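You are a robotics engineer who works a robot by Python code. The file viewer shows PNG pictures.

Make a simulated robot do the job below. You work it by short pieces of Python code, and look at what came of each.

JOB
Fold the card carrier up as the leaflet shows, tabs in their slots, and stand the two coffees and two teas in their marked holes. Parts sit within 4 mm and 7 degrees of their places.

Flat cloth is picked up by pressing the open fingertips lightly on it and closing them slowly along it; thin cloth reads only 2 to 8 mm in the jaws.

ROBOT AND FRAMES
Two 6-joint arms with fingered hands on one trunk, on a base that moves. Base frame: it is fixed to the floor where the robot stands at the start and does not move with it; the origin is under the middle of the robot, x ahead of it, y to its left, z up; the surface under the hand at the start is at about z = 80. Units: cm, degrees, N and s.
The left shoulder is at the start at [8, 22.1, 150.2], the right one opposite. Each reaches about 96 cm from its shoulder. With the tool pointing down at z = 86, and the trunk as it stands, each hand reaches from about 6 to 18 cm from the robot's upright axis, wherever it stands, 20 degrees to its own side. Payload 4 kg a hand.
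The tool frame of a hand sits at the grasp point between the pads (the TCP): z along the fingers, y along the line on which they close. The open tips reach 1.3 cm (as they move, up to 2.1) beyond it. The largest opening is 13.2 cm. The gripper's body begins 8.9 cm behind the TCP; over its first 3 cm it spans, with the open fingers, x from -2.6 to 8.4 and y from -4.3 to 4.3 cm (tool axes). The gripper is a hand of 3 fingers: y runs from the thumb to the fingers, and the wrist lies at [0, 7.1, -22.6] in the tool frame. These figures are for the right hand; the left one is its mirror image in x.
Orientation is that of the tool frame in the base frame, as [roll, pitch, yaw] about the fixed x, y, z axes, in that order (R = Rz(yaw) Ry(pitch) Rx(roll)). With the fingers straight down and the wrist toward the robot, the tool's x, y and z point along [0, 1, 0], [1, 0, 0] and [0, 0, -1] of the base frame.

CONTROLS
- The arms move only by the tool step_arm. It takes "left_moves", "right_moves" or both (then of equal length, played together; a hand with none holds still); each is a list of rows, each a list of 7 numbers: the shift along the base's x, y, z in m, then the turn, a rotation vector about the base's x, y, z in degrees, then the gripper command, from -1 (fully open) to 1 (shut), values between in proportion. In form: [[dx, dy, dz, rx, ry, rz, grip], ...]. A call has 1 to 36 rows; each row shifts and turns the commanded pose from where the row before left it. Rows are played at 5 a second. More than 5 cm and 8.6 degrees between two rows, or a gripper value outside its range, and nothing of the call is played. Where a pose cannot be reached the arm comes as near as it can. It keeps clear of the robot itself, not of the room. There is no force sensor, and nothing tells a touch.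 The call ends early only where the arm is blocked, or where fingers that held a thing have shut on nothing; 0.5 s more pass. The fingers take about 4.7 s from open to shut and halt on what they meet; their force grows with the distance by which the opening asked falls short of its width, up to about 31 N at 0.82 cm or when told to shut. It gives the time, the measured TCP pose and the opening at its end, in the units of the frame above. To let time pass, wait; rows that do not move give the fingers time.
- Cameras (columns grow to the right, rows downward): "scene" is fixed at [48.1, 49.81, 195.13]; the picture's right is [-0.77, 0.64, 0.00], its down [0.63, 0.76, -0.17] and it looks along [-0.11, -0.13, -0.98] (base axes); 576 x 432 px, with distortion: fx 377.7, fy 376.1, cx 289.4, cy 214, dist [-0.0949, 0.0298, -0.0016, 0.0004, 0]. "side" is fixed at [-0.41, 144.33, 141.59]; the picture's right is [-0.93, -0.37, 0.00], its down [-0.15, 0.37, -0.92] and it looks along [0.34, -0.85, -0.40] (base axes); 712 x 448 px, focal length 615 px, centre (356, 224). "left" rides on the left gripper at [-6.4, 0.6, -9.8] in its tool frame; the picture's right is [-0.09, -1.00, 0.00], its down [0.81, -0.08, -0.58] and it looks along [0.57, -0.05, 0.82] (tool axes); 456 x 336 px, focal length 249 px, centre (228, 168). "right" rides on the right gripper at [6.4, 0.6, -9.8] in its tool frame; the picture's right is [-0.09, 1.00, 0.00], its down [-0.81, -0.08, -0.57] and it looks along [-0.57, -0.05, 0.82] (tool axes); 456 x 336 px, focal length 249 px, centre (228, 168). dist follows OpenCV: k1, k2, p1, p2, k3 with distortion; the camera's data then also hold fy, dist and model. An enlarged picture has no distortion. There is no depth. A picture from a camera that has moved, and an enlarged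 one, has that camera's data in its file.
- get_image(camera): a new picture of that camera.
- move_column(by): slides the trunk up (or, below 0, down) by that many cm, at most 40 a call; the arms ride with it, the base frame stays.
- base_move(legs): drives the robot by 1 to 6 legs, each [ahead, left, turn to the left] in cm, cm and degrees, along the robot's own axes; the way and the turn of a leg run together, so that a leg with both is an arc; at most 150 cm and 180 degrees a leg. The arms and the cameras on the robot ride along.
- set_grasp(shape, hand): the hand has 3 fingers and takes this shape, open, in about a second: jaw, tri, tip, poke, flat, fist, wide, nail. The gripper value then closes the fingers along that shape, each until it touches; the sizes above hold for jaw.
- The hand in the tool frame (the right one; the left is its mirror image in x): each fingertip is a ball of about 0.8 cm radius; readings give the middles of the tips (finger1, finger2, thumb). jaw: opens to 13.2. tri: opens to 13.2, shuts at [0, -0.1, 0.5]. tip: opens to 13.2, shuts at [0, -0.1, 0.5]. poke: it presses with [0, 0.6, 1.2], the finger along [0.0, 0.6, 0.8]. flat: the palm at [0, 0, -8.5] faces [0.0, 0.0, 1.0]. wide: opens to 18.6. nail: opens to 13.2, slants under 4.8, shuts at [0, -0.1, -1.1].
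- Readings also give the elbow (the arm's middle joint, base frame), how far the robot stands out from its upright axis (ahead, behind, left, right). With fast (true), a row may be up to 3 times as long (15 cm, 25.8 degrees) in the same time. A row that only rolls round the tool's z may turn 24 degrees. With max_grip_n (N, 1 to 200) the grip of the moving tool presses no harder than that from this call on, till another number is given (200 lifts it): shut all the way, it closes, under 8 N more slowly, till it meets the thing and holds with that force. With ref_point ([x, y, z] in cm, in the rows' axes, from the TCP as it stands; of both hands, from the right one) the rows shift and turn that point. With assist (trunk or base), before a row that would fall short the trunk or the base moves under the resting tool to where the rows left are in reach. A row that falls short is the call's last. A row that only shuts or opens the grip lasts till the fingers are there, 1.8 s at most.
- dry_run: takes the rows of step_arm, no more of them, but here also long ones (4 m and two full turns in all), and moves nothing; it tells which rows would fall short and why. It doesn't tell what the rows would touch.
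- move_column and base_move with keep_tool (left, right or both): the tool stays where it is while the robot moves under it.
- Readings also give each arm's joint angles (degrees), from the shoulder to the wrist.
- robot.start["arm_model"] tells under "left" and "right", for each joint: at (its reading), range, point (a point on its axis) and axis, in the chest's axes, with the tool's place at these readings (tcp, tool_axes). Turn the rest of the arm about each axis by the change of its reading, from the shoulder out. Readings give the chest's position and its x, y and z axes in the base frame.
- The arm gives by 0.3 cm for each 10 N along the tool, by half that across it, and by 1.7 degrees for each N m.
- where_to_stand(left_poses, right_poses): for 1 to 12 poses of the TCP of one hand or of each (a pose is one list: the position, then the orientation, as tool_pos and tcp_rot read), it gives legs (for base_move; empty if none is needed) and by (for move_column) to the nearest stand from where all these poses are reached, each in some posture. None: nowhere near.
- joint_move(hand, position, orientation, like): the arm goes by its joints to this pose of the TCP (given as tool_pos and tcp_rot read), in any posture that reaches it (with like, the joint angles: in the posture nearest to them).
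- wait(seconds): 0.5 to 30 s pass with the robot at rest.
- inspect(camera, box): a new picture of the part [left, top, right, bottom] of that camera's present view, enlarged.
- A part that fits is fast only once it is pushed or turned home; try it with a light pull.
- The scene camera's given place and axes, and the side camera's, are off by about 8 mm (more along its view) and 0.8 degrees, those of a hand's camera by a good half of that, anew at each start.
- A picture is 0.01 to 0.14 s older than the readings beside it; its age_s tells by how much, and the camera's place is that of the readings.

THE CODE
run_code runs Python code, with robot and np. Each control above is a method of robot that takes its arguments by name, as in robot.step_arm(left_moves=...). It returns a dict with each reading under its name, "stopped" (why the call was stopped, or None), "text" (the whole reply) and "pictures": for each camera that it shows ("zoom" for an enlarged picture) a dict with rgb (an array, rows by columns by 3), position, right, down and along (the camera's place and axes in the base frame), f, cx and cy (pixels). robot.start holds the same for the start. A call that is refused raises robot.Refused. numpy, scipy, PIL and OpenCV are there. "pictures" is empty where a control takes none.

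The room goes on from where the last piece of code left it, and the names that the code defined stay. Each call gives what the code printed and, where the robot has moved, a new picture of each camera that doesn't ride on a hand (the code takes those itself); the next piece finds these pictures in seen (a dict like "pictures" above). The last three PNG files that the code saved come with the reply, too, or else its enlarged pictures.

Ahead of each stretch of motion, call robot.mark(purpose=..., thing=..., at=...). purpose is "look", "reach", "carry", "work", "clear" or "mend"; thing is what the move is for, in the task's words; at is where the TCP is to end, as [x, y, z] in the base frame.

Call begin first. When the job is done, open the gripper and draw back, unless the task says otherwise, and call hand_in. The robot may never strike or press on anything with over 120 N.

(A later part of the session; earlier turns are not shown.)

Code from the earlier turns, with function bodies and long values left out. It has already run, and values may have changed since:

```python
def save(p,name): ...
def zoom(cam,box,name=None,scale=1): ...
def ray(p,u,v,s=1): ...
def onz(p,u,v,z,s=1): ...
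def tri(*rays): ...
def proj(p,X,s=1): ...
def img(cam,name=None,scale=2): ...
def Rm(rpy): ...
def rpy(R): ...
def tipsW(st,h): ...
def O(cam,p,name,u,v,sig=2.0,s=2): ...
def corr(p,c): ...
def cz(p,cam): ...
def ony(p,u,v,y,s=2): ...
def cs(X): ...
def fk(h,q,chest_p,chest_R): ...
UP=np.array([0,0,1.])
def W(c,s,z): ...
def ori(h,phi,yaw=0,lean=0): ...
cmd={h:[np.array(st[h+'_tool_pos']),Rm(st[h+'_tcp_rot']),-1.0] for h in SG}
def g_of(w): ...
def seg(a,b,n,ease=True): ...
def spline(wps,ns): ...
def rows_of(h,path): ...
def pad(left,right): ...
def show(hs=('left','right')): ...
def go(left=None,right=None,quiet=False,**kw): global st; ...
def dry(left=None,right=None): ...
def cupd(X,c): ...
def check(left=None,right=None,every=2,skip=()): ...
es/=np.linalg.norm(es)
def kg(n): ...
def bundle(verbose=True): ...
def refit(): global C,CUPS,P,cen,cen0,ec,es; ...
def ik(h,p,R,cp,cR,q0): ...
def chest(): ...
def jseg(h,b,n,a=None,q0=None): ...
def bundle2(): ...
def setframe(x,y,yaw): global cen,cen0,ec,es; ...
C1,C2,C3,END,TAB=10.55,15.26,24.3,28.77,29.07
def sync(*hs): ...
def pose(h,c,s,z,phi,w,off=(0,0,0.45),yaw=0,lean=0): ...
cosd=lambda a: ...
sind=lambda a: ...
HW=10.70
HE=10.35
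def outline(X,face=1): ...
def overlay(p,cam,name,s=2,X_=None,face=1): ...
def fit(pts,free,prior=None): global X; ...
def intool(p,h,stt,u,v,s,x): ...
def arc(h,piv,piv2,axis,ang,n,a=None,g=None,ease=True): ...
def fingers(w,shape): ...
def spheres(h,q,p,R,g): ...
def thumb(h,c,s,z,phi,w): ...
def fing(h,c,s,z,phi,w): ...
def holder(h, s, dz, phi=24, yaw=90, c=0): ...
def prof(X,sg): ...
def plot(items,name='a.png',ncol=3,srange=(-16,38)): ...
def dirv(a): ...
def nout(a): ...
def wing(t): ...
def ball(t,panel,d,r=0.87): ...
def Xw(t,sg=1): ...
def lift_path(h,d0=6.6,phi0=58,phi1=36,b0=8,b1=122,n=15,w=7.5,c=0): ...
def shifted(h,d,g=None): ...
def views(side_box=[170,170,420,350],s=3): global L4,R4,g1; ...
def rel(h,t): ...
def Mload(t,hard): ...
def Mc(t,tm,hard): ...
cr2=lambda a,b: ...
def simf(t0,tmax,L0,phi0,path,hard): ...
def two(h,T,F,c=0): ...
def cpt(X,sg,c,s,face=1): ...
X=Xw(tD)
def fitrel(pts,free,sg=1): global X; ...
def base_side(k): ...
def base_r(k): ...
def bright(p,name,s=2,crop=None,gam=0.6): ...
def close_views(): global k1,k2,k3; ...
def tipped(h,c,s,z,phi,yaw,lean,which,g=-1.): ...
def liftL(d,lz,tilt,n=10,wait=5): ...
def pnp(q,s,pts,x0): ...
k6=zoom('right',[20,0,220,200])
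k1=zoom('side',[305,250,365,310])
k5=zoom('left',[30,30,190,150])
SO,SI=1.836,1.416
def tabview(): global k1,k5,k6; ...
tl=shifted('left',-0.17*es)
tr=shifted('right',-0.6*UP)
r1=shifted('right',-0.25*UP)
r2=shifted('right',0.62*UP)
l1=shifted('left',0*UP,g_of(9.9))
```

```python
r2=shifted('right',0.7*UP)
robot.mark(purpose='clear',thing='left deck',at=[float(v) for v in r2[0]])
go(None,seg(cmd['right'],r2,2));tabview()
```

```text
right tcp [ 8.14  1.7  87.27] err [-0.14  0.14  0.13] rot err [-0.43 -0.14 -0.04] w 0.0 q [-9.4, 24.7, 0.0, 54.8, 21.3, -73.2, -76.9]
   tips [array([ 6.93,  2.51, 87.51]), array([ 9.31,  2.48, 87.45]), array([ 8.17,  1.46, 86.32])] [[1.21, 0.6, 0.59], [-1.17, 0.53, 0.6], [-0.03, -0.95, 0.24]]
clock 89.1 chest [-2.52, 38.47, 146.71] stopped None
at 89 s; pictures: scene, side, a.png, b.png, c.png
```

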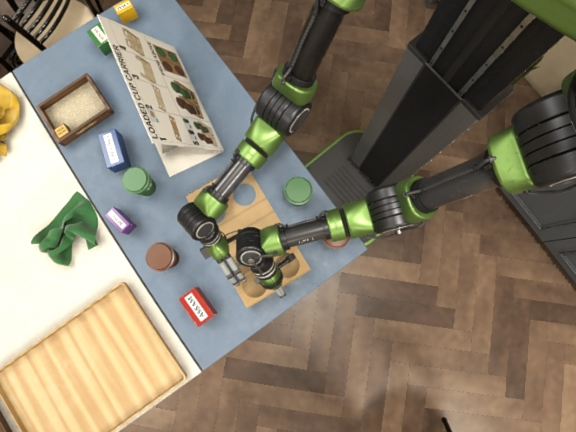

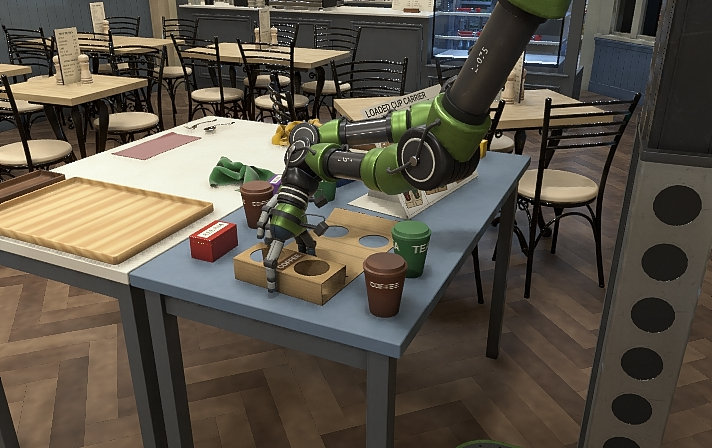

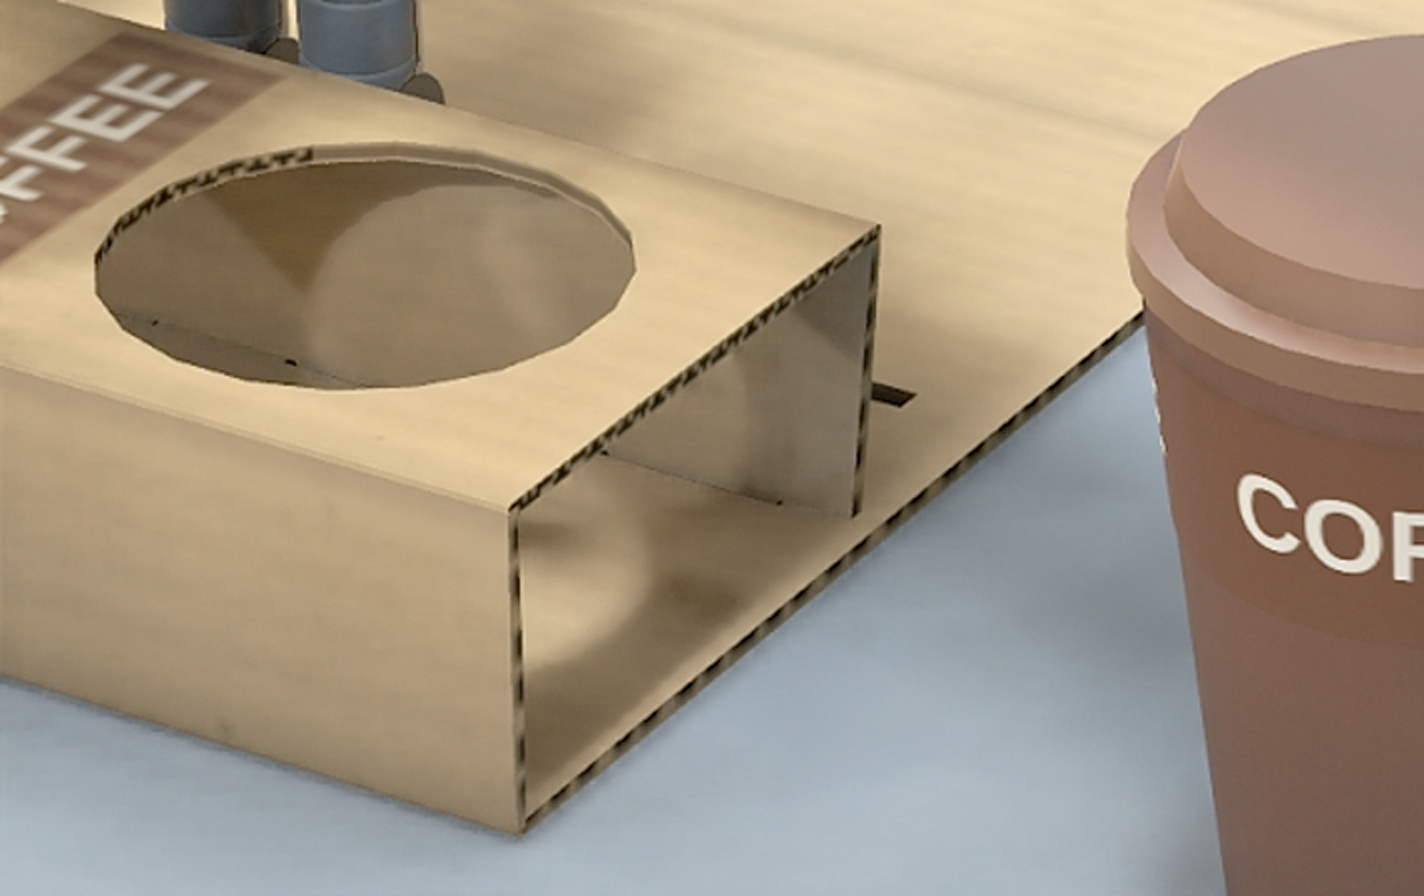

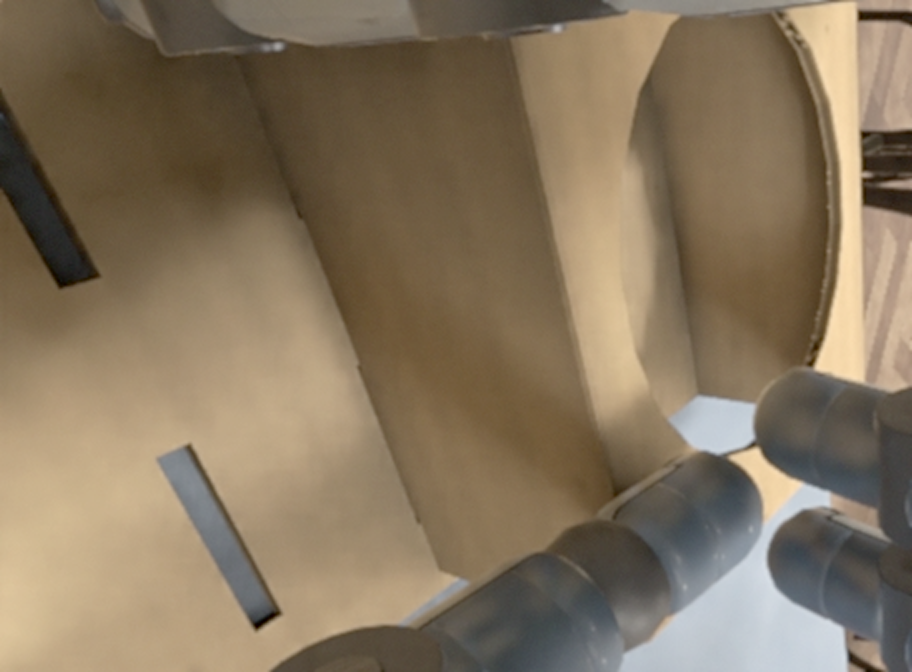

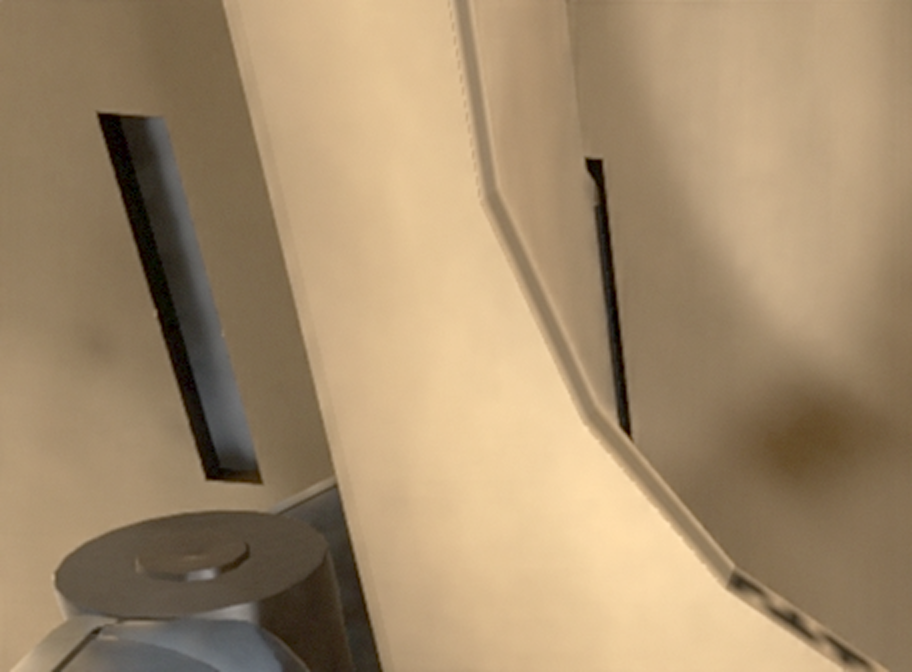

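```python
pts=[(k6,'right',2,(156,458),(-1,6.31,SO,1)),(k6,'right',2,(190,444),(-1,6.31,SI,1)),(k6,'right',2,(257,631),(-1,9.29,SO,1)),(k6,'right',2,(283,613),(-1,9.29,SI,1)),(k6,'right',2,(61,289),(-1,4.09,SO,1)),(k6,'right',2,(101,277),(-1,4.09,SI,1)),
(k6,'right',2,(440,570),(1,HE,END,-1)),
(k1,'side',2,(917,395),(-1,-9.29,SO,1)),(k1,'side',2,(902,408),(-1,-9.29,SI,1)),(k1,'side',2,(857,517),(1,-HE,END,0)),(k1,'side',2,(877,232),(1,-HW,C3,0)),(k1,'side',2,(514,509),(1,-HW,C2,0)),(k1,'side',2,(524,828),(1,-HW,C1,0)),
(k5,'left',2,(97,111),(-1,-4.09,SO,1)),(k5,'left',2,(164,116),(-1,-4.09,SI,1)),(k5,'left',2,(206,480),(-1,-1.11,SO,1)),(k5,'left',2,(263,485),(-1,-1.11,SI,1))]
fitrel(pts,range(6))
setframe(*X[:3])
g1=zoom('side',[320,195,400,255]);overlay(g1,'side','c.png');bright(g1,'a.png')
```

```text
X [50.72 40.04 -8.73 89.08 91.7  88.66  0.    0.   35.  ] off [ 0.08  0.02 -0.02 -0.07 -0.04  0.03 -0.01  0.01  0.07] res [0.03 0.01 0.02 0.02 0.   0.03 0.02 0.02 0.01 0.02 0.01 0.02 0.02 0.02 0.04 0.04 0.01]
c2 [-0.06  9.92 84.89] c3 [-0.02  0.88 84.77] tab tip [-0.02  0.83 80.  ]
at 89 s; pictures: c.png, a.png
```

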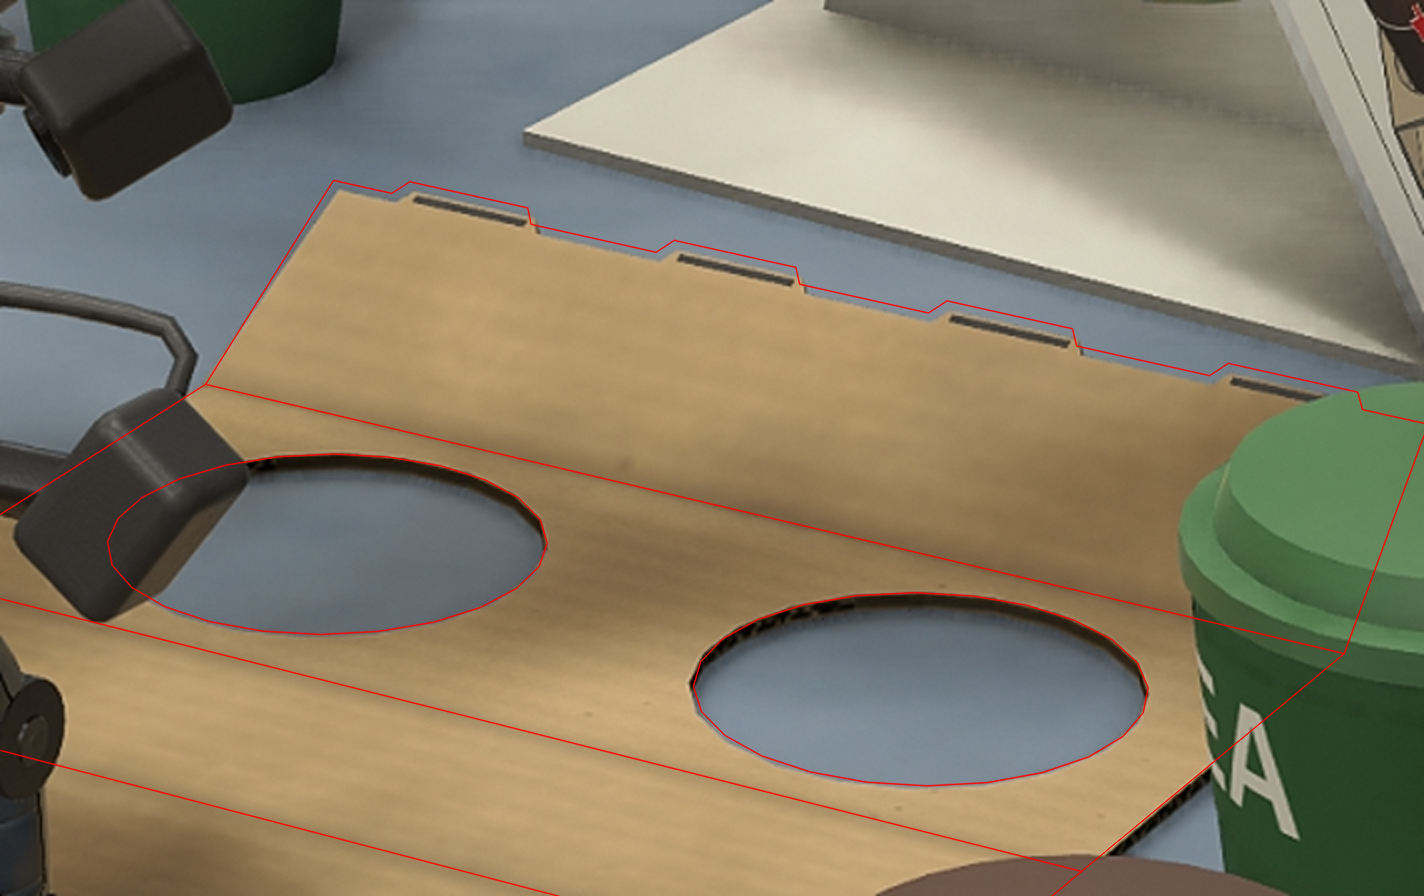

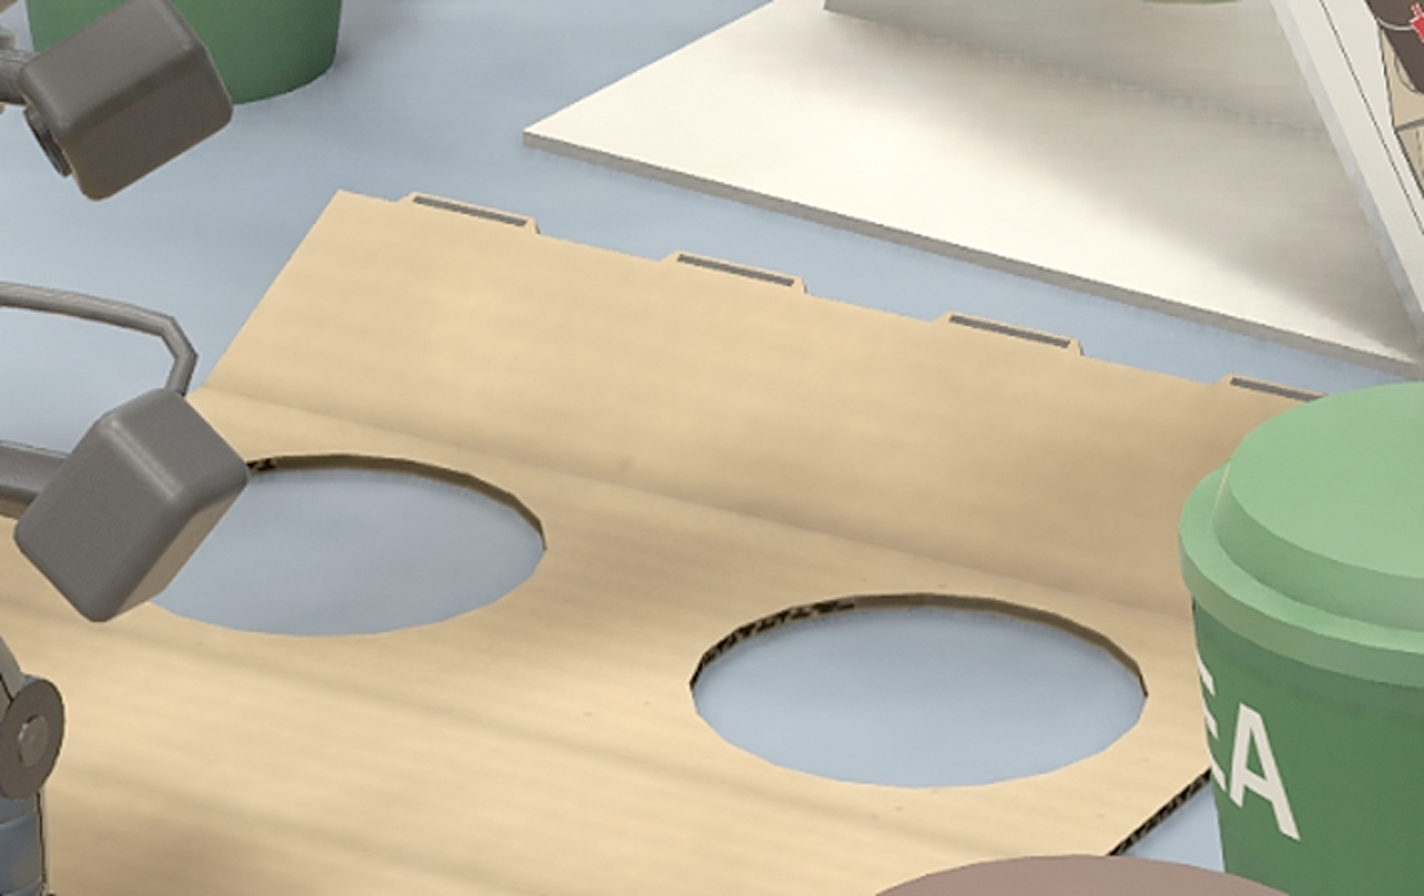

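```python
X[6:9]=[0,0,32]
HL=fing('left',0,7.0,86.3,35,5.8)
l1=shifted('left',5.2*UP+0.1*es,g_of(10.0))
l1b=fing('left',0,1.8,87.6,10,9.0)
Lp=[cmd['left']]*2+spline([cmd['left'],l1,l1b,HL],[5,3,7])
G=pose('right',0,26.05,82.45,15,4.2,off=(0,0,0))
r1=pose('right',5,12,90.5,45,2.5,off=(0,0,0))
r2=pose('right',0.3,26.3,86.6,14,5.2,off=(0,0,0))
r3=pose('right',0,26.7,83.2,12,5.0,off=(0,0,0))
Rp=spline([cmd['right'],r1,r2,r3,G],[6,7,3,2])
check(Lp,Rp,1);dry(Lp,Rp)
for p in Rp[-9:]: print(cs(p[0]),cs(p[0]+p[1]@np.array([0,-.87-(1-p[2])*3.3,.42])))
for p in Lp: print(cs(p[0]+p[1]@np.array([0,.8+(1-p[2])*3.3,.5])),cs(p[0]+p[1]@np.array([0,-.87-(1-p[2])*3.3,.42])))
```

```text
{'left ik': (-0.0, 17), 'left leaflet': (30.1, (2, 'wrist')), 'left cups': (9.1, (0, 'cam', 'cofNear')), 'right ik': (-0.0, 17), 'right leaflet': (2.9, (17, 'body')), 'right cups': (9.6, (0, 'body', 'cofFar')), 'arms': (3.5, (1, 'prox', 'dist'))}
{'left': array([ -4.,  16.,   0.,  73.,  -5., -89., -95.]), 'right': array([  1.,   5.,   0.,  85., -25., -94., -84.])}
left 18 max step 1.5199067855967359 4.025543851588477
right 18 max step 3.3092539586571204 4.428571428571433
every row is in reach
left fingertips at the last pose, as now bent (base frame): [[50.3, 45.4, 87.5], [52.7, 45.0, 87.5], [52.9, 54.7, 81.0]]
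right fingertips at the last pose, as now bent (base frame): [[45.7, 15.2, 82.1], [48.1, 14.8, 82.1], [46.6, 13.4, 82.0]]
[  1.86 -22.07  88.9 ] [  1.86 -24.45  87.2 ]
[  1.15 -24.13  88.17] [  1.15 -26.81  86.59]
[  0.6  -25.61  87.39] [  0.6  -28.59  85.96]
[  0.3 -26.3  86.6] [  0.3  -29.57  85.35]
[  0.15 -26.5   85.49] [  0.15 -29.75  84.29]
[  0.04 -26.65  84.15] [  0.04 -29.87  82.99]
[  0.  -26.7  83.2] [  0.   -29.91  82.09]
[  0.   -26.37  82.69] [ -0.   -29.36  81.54]
[ -0.   -26.05  82.45] [ -0.   -28.81  81.28]
[ 0.02  0.47 81.13] [ 0.07 12.03 81.63]
[ 0.02  0.47 81.13] [ 0.07 12.03 81.63]
[ 0.02  0.47 81.66] [ 0.07 12.05 82.15]
[ 0.02  0.47 82.92] [ 0.07 12.07 83.42]
[ 0.02  0.48 84.44] [ 0.07 12.1  84.94]
[ 0.02  0.5  85.73] [ 0.07 12.14 86.24]
[ 0.02  0.52 86.33] [ 0.07 12.18 86.83]
[ 0.02  0.81 86.8 ] [ 0.05 12.14 86.49]
[ 0.01  1.27 87.23] [ 0.02 12.22 86.16]
[-0.   1.8 87.6] [-0.   12.32 85.83]
[-0.01  2.48 87.73] [-0.01 12.42 85.41]
[-0.01  3.3  87.61] [-0.01 12.65 84.81]
[-0.01  4.2  87.32] [-0.01 12.92 84.11]
[-0.01  5.09 86.95] [-0.01 13.18 83.39]
[-0.01  5.91 86.6 ] [-0.01 13.36 82.75]
[-0.    6.57 86.35] [-0.   13.37 82.29]
[-0.   7.  86.3] [-0.   13.16 82.08]
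at 89 s; pictures: scene, side
```

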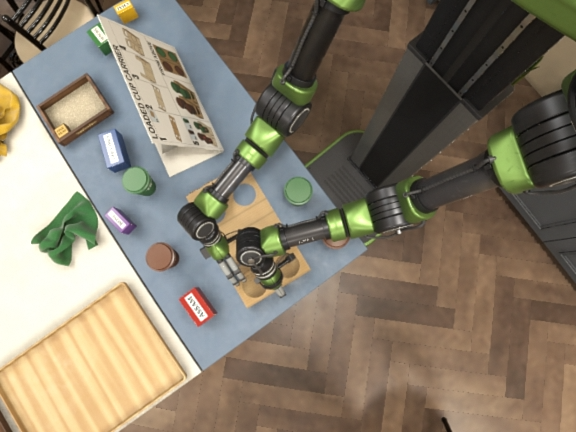

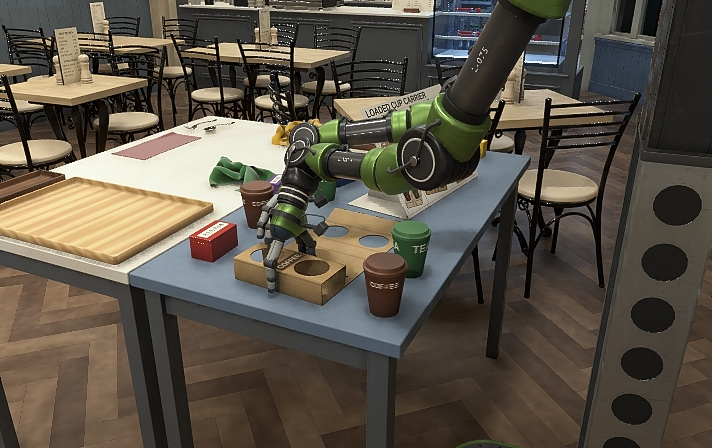

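```python
l1=shifted('left',5.2*UP-0.15*es,g_of(10.3))
l1b=fing('left',0,1.6,87.6,10,9.7)
Lp=[cmd['left']]*2+spline([cmd['left'],l1,l1b,HL],[5,3,7])
robot.mark(purpose='reach',thing='right end flap',at=[float(v) for v in G[0]])
go(Lp,Rp)
views([170,170,420,350],2)
```

```text
left tcp [ 0.02 10.27 84.61] err [ 0.01 -0.05  0.02] rot err [ 0.3  -0.05  0.03] w 5.79 q [-4.0, 15.9, 0.0, 73.0, -5.3, -88.3, -94.5]
   tips [array([-1.1 ,  6.84, 86.34]), array([ 1.2 ,  6.96, 86.29]), array([-0.06, 13.18, 82.16])] [[-1.12, 3.8, 0.53], [1.18, 3.68, 0.5], [-0.08, -3.79, 0.36]]
right tcp [  0.01 -26.13  82.56] err [-0.01 -0.08  0.11] rot err [-0.47 -0.43  0.13] w 4.34 q [1.3, 5.5, 0.0, 84.9, -25.3, -93.1, -83.6]
   tips [array([ -1.17, -23.22,  82.89]), array([  1.23, -23.28,  82.74]), array([  0.07, -28.92,  81.42])] [[1.17, 2.91, 0.41], [-1.23, 2.8, 0.55], [-0.05, -2.98, 0.4]]
clock 93.2 chest [-2.57, 38.47, 146.71] stopped None
at 93 s; pictures: scene, side, a.png, b.png, c.png
```

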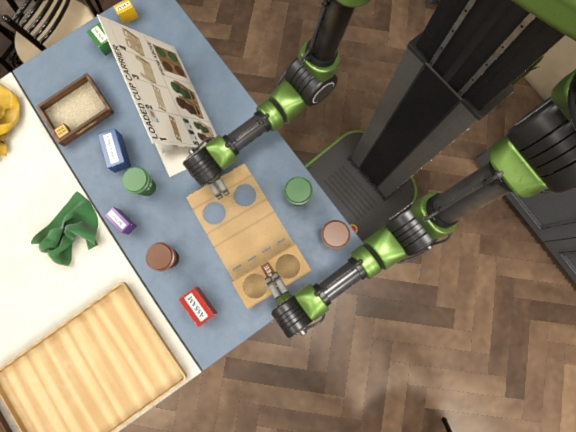

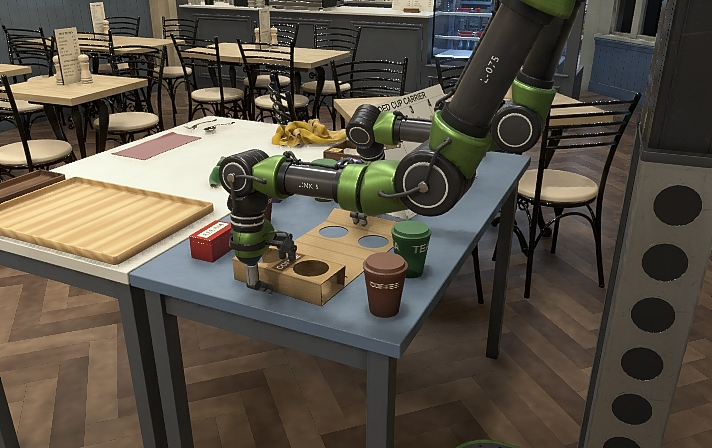

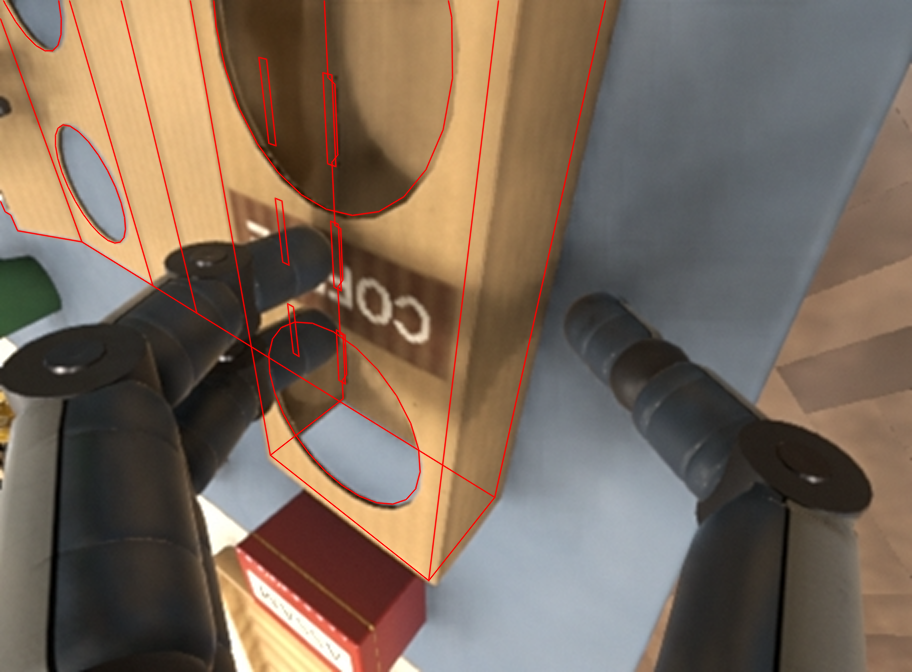

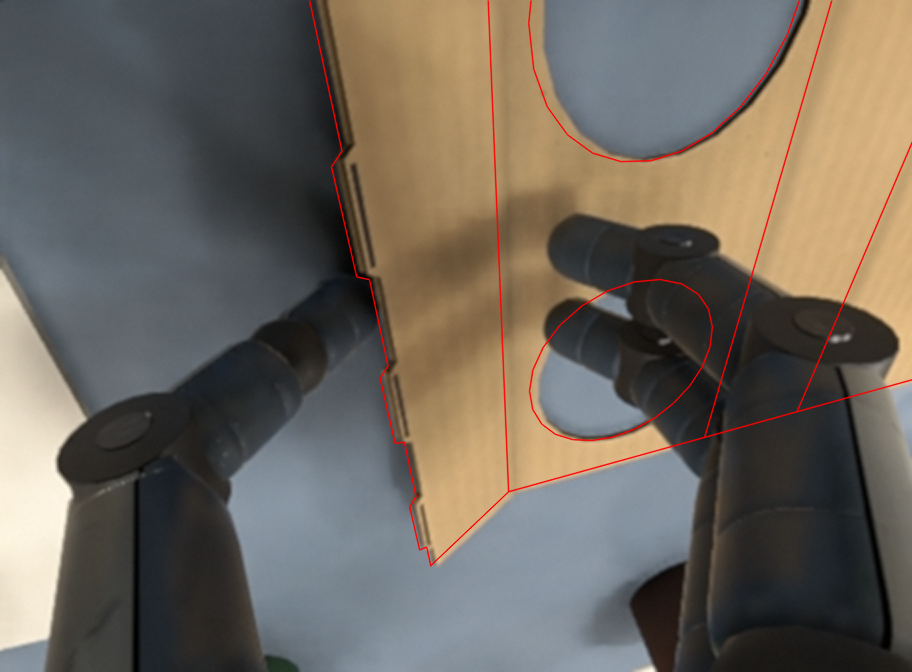

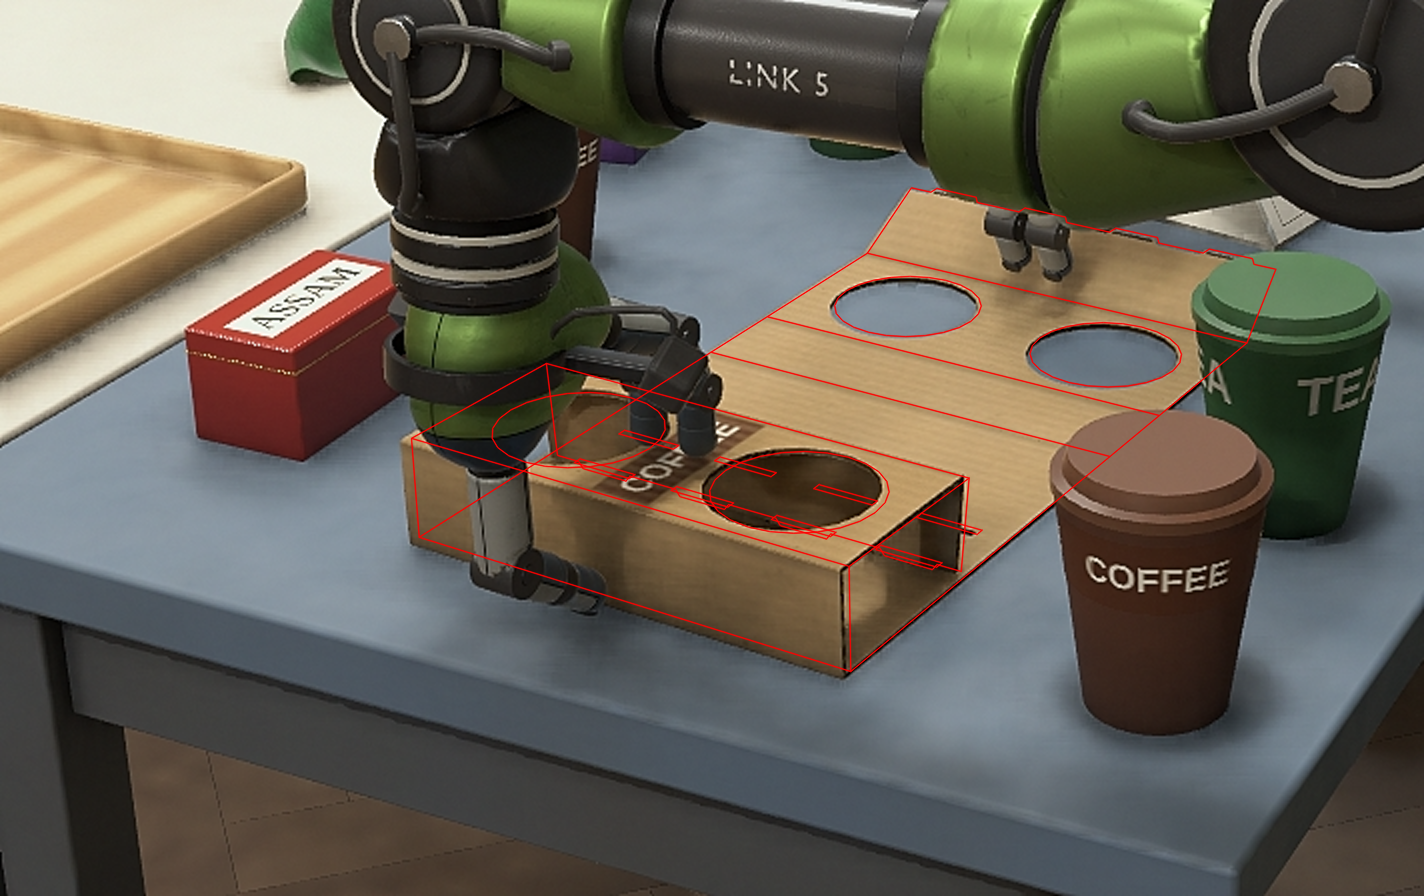

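```python
G2=shifted('right',0.25*UP+0.25*es,1.0)
go(None,[shifted('right',0.12*UP+0.12*es,g_of(2.5)),G2,G2,G2,G2,G2,G2])
X[6:9]=[0,2,49]
R4=img('right','b.png',2);g1=zoom('side',[290,195,410,310]);bright(g1,'a.png');overlay(g1,'side','c.png')
```

```text
right tcp [ -0.01 -25.79  82.74] err [-0.    0.01  0.04] rot err [-0.47 -0.43  0.03] w 0.91 q [0.8, 5.4, 0.0, 85.4, -25.2, -93.6, -83.3]
   tips [array([ -1.16, -24.52,  82.53]), array([  1.19, -24.47,  82.55]), array([  0.1 , -27.17,  82.01])] [[1.16, 1.18, 0.51], [-1.19, 1.23, 0.53], [-0.1, -1.52, 0.36]]
clock 95.2 chest [-2.56, 38.48, 146.71] stopped None
at 95 s; pictures: scene, side, b.png, a.png, c.png
```

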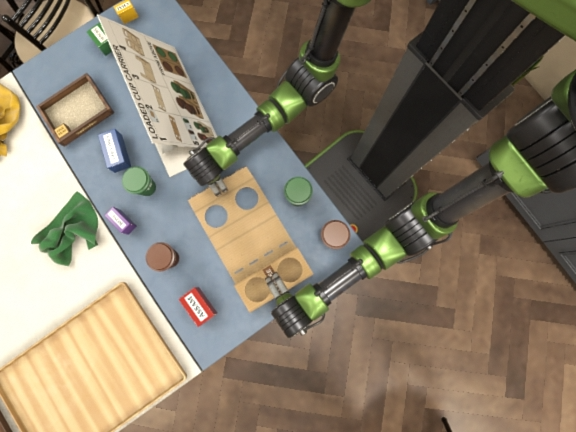

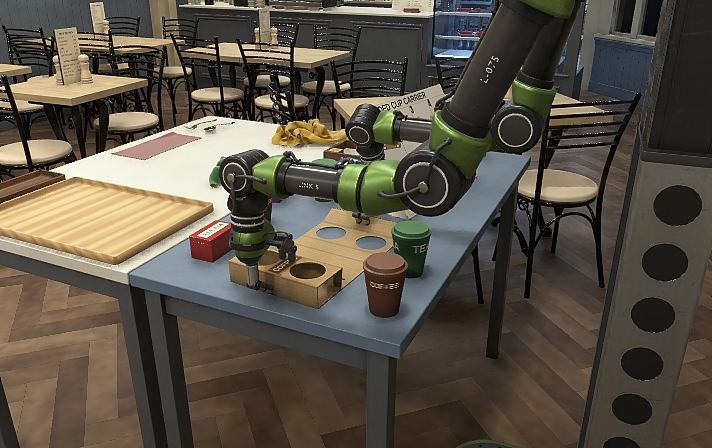

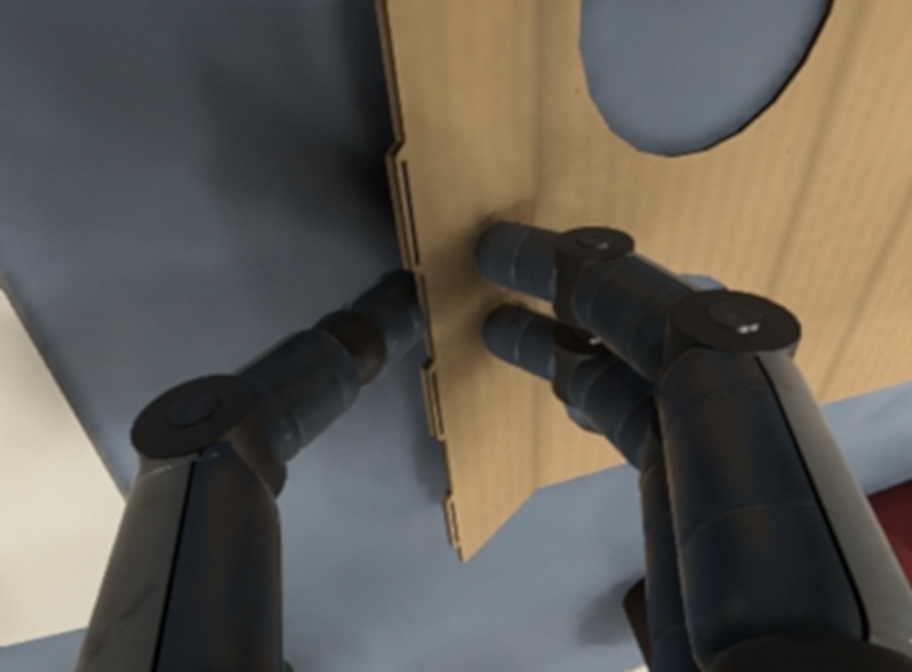

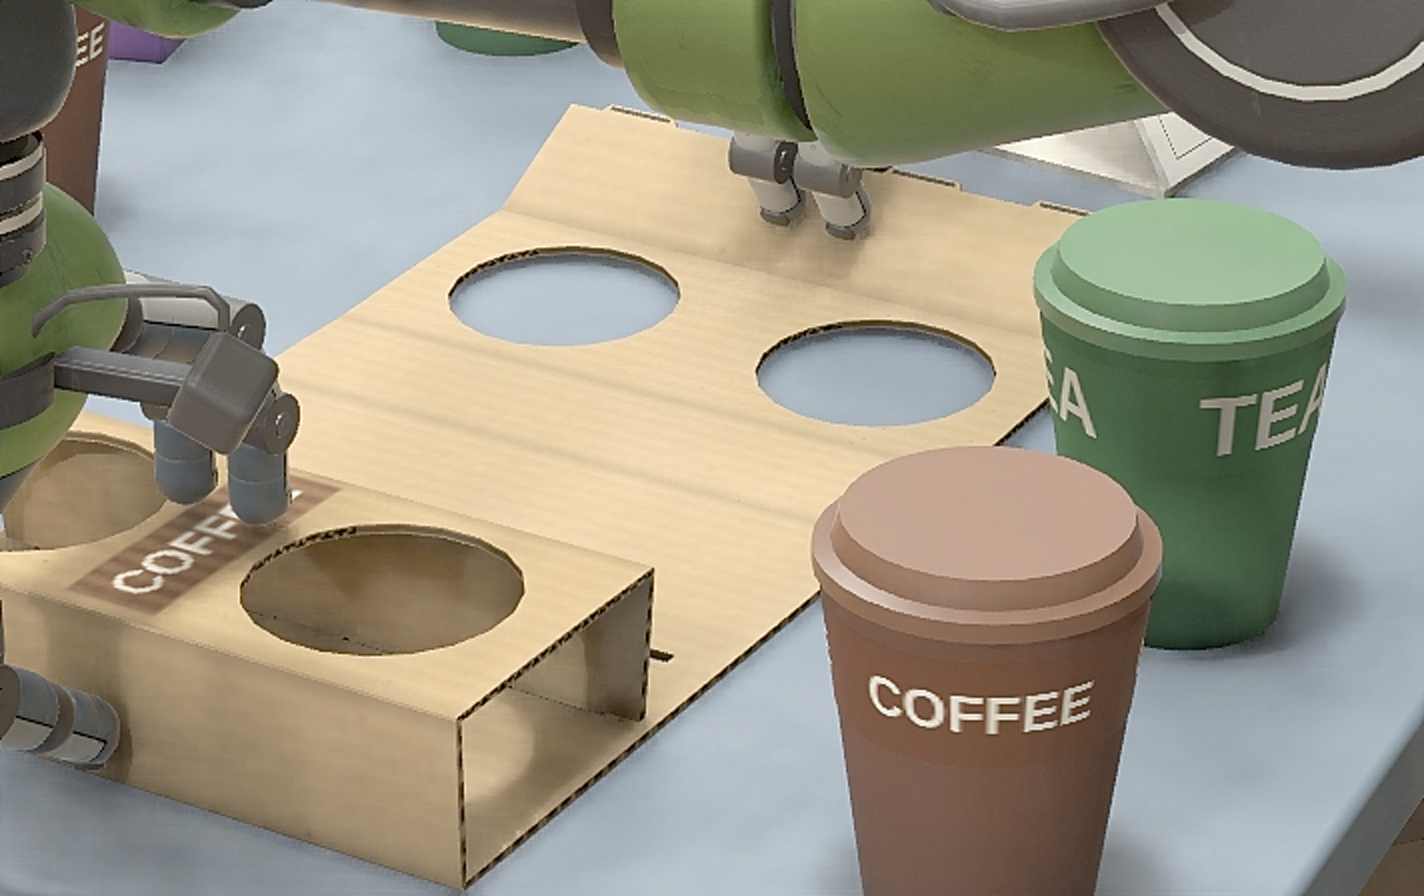

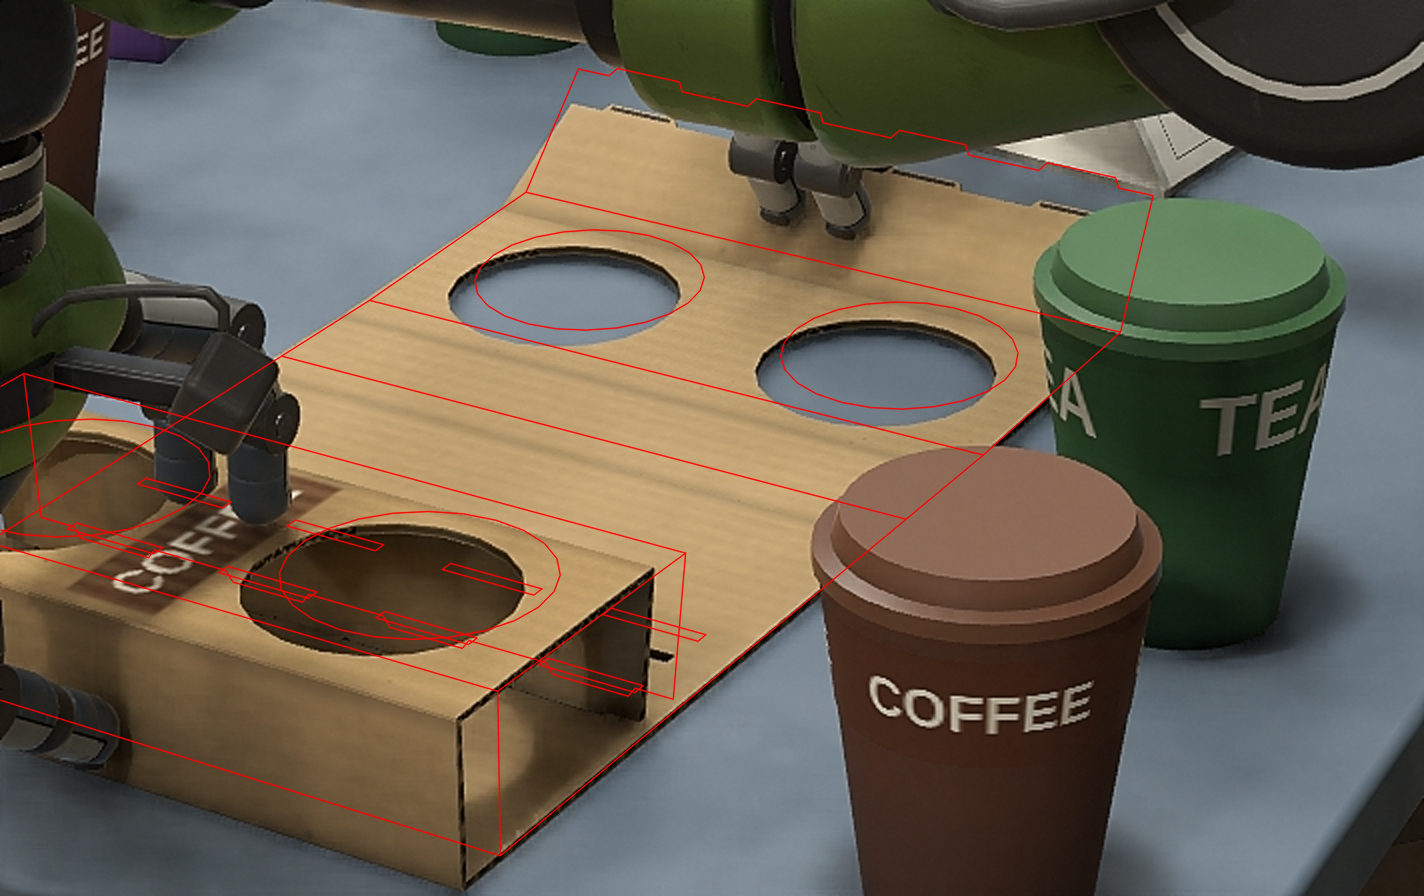

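```python
r=robot.get_image(camera='right');print([k for k in r.keys()]);print(r['text'][:600])
R4=img('right','b.png',2);g1=zoom('side',[290,195,410,310]);bright(g1,'a.png')
```

```text
['stopped', 'text', 'taken', 'pictures']
taken
at 95 s; pictures: b.png, a.png
```

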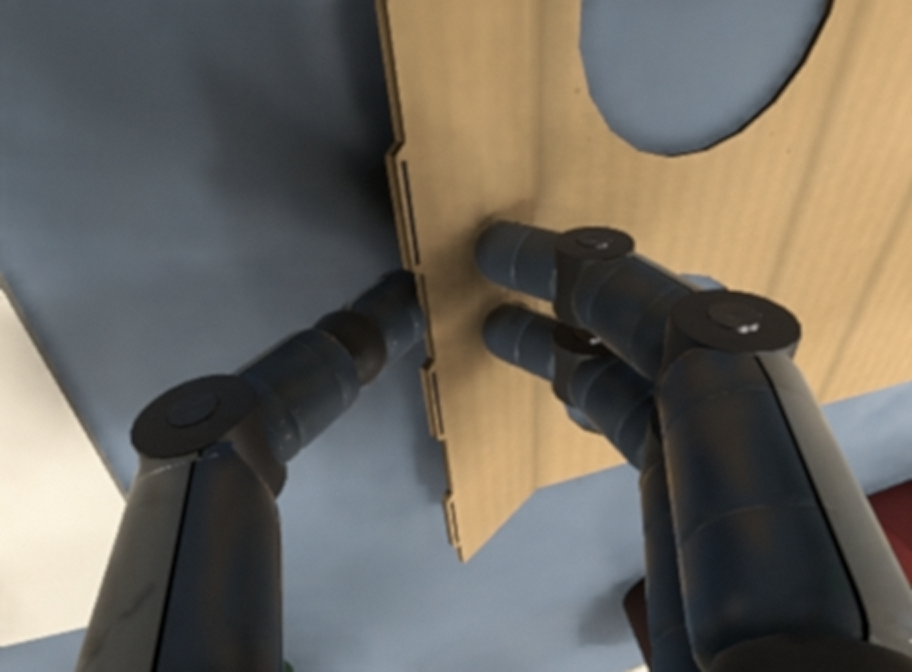

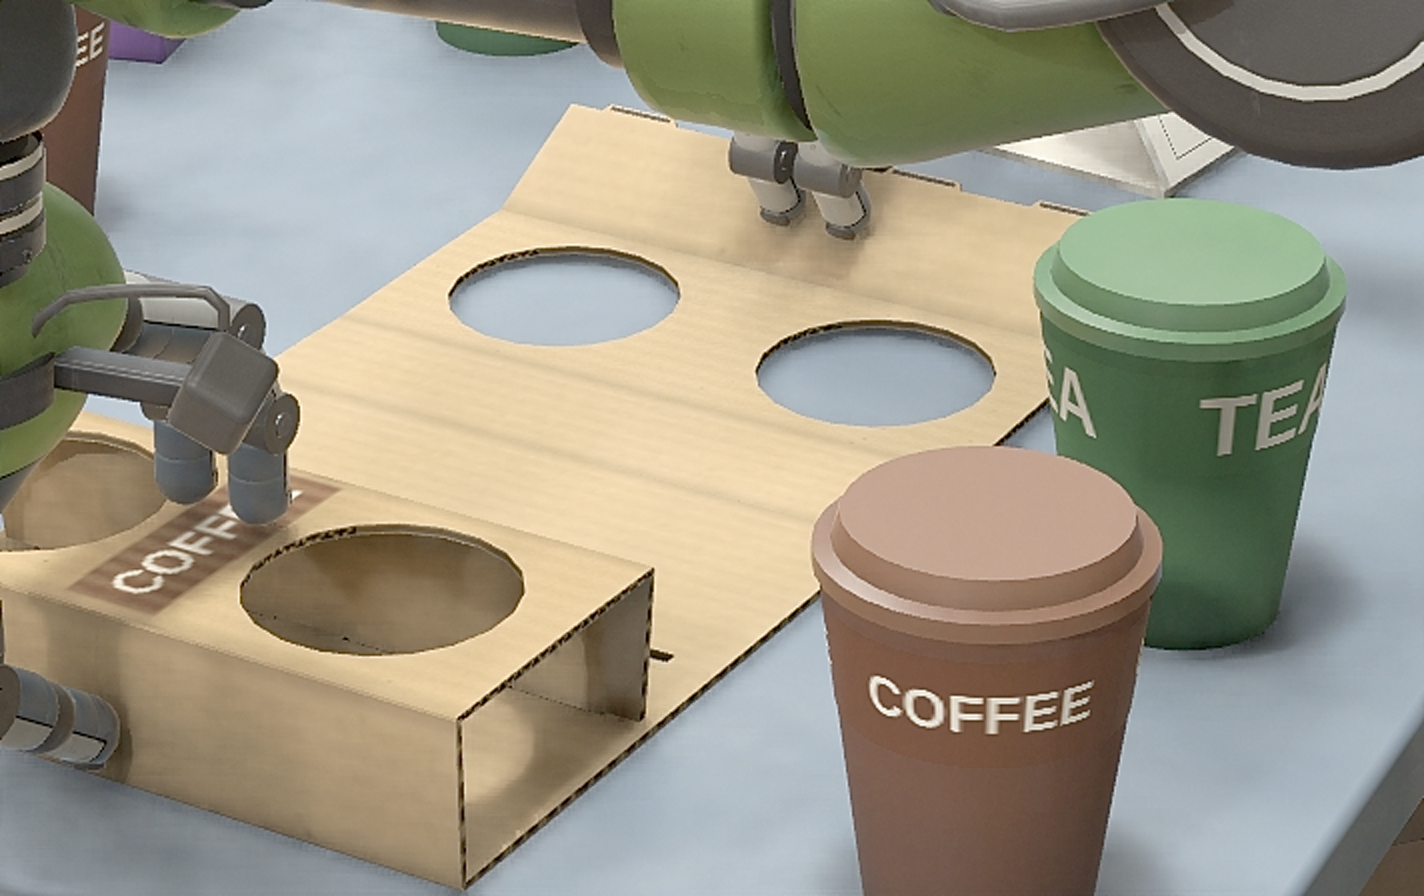

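```python
pts=[(R4,'right',2,(464,562),(-1,HE,END,1)),(R4,'right',2,(536,490),(-1,HW,C3,1)),(R4,'right',2,(405,143),(-1,-3.98,END,1)),(R4,'right',2,(396,158),(-1,-3.77,TAB,1)),(R4,'right',2,(426,274),(-1,-1.22,END,1)),
(g1,'side',2,(571,104),(-1,HE,END,1)),(g1,'side',2,(501,208),(-1,HW,C3,1)),(g1,'side',2,(465,884),(1,-HW,C1,0)),(g1,'side',2,(461,720),(1,-HW,C2,0)),(g1,'side',2,(652,572),(1,-HW,C3,0)),(g1,'side',2,(674,655),(-1,-9.29,SO,1))]
fitrel(pts,[0,1,2,7,8],-1);print(cs(np.r_[X[:2],0]))
setframe(*X[:3]);rel('right',X[6:9]);rel('left',X[3:6]);overlay(R4,'right','b.png')
```

```text
X [50.96 41.45 -8.84 89.08 91.7  88.66  0.    1.85 30.71] off [ 0.09 -0.07 -0.19 -0.09  0.07  0.06] res [0.03 0.07 0.02 0.02 0.05 0.01 0.01 0.03 0.08 0.04 0.06]
c2 [ -0.01 -13.84  80.18] c3 [ -0.03 -22.87  80.47] tab tip [ -0.03 -26.89  83.04]
[0.02 1.42 0.  ]
f1 [25.95 82.53] [(15.4, -2.35), (10.76, -2.01), (2.5, -0.85)]
f2 [25.89 82.55] [(15.34, -2.37), (10.7, -2.02), (2.46, -0.89)]
th [28.59 82.01] [(18.04, -1.83), (13.39, -1.4), (4.45, 1.02)]
wing  [[10.55, 80.18], [15.26, 80.18], [24.3, 80.47], [28.32, 83.04]]
f1 [ 5.5  86.18] [(5.92, -5.14), (5.11, 1.36), (-1.46, -3.9)]
f2 [ 5.54 86.28] [(6.02, -5.11), (5.07, 1.46), (-1.56, -3.94)]
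th [11.76 82.15] [(1.99, 1.18), (-1.09, -2.76), (2.52, -10.2)]
wing  [[10.55, 80.18], [10.63, 84.89], [1.59, 84.77], [1.54, 80.0]]
at 95 s; pictures: b.png
```

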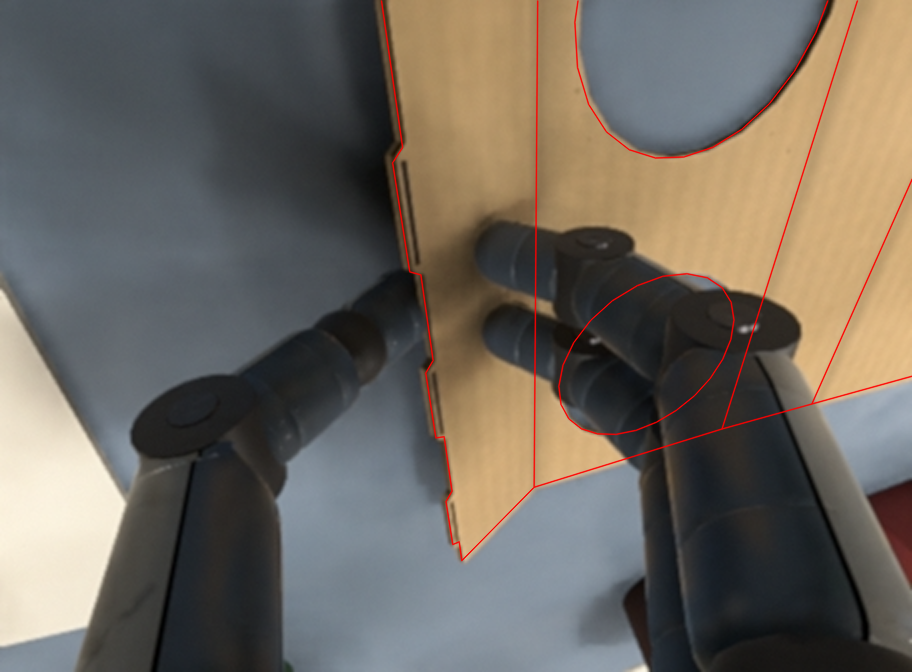

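```python
HL=fing('left',0,6.3,85.62,35,5.8)
Lp=seg(cmd['left'],[HL[0]+0.45*UP,HL[1],HL[2]],2)+[HL]
tq=(0,8,32)
m=ball(tq,3,2.3,0);print(m)
G=pose('right',0,m[0],m[1],23,1.5,off=(0,0,0.45))
o=shifted('right',0.0*UP,g_of(1.9))
Rp=[cmd['right'],o,o]+seg(o,G,4)
G2=[G[0],G[1],1.0]
check(Lp,Rp+[G2],1)
for p in Rp: print(cs(p[0]),cs(p[0]+p[1]@np.array([0,-.87-(1-p[2])*3.3,.42])))
robot.mark(purpose='mend',thing='right end flap, deeper pinch',at=[float(v) for v in G[0]])
go(Lp,Rp,quiet=True);go(None,[G2,G2,G2],max_grip_n=200);show(('left',))
X[6:9]=[0,7,36]
R4=img('right');overlay(R4,'right','b.png');g1=zoom('side',[290,195,410,310]);overlay(g1,'side','c.png')
```

```text
[25.97 82.92]
{'left ik': (-0.0, 7), 'left leaflet': (43.1, (0, 'dist')), 'left cups': (12.7, (0, 'cam', 'cofNear')), 'right ik': (-0.0, 7), 'right leaflet': (2.7, (7, 'body')), 'right cups': (14.0, (5, 'body', 'teaFar')), 'arms': (27.1, (0, 'elbow', 'elbow'))}
{'left': array([ -3.,  16.,   0.,  71.,  -5., -87., -96.]), 'right': array([  4.,   5.,   0.,  87., -17., -93., -86.])}
[  0.03 -27.22  82.7 ] [  0.03 -27.95  82.07]
[  0.03 -27.22  82.7 ] [  0.04 -28.87  81.82]
[  0.03 -27.22  82.7 ] [  0.04 -28.87  81.82]
[  0.03 -27.02  82.82] [  0.03 -28.6   81.91]
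[  0.02 -26.69  83.02] [  0.02 -28.18  82.06]
[  0.01 -26.35  83.21] [  0.01 -27.75  82.21]
[ -0.   -26.15  83.33] [ -0.   -27.48  82.31]
right tcp [ -0.05 -26.17  83.35] err [-0.06 -0.01  0.02] rot err [-0.3   0.05  0.34] w 0.6 q [4.0, 5.3, 0.0, 86.5, -17.2, -92.9, -86.2]
   tips [array([ -1.27, -25.68,  83.13]), array([  1.23, -25.67,  83.26]), array([  0.01, -27.07,  82.7 ])] [[1.21, 0.37, 0.39], [-1.29, 0.41, 0.27], [-0.06, -1.09, 0.25]]
clock 99.3 chest [-2.58, 38.49, 146.71] stopped None
left tcp [-0.16  9.6  83.83] err [-0.16  0.01 -0.08] rot err [ 0.2  -0.03  0.14] w 5.82 q [-3.1, 16.2, 0.0, 71.6, -5.2, -87.2, -95.3]
   tips [array([-1.3 ,  6.26, 85.42]), array([ 1.03,  6.3 , 85.52]), array([-0.25, 12.51, 81.37])] [[-1.15, 3.65, 0.6], [1.18, 3.68, 0.5], [-0.08, -3.79, 0.36]]
clock 99.3 chest [-2.58, 38.49, 146.71] stopped None
at 99 s; pictures: scene, side, b.png, c.png
```

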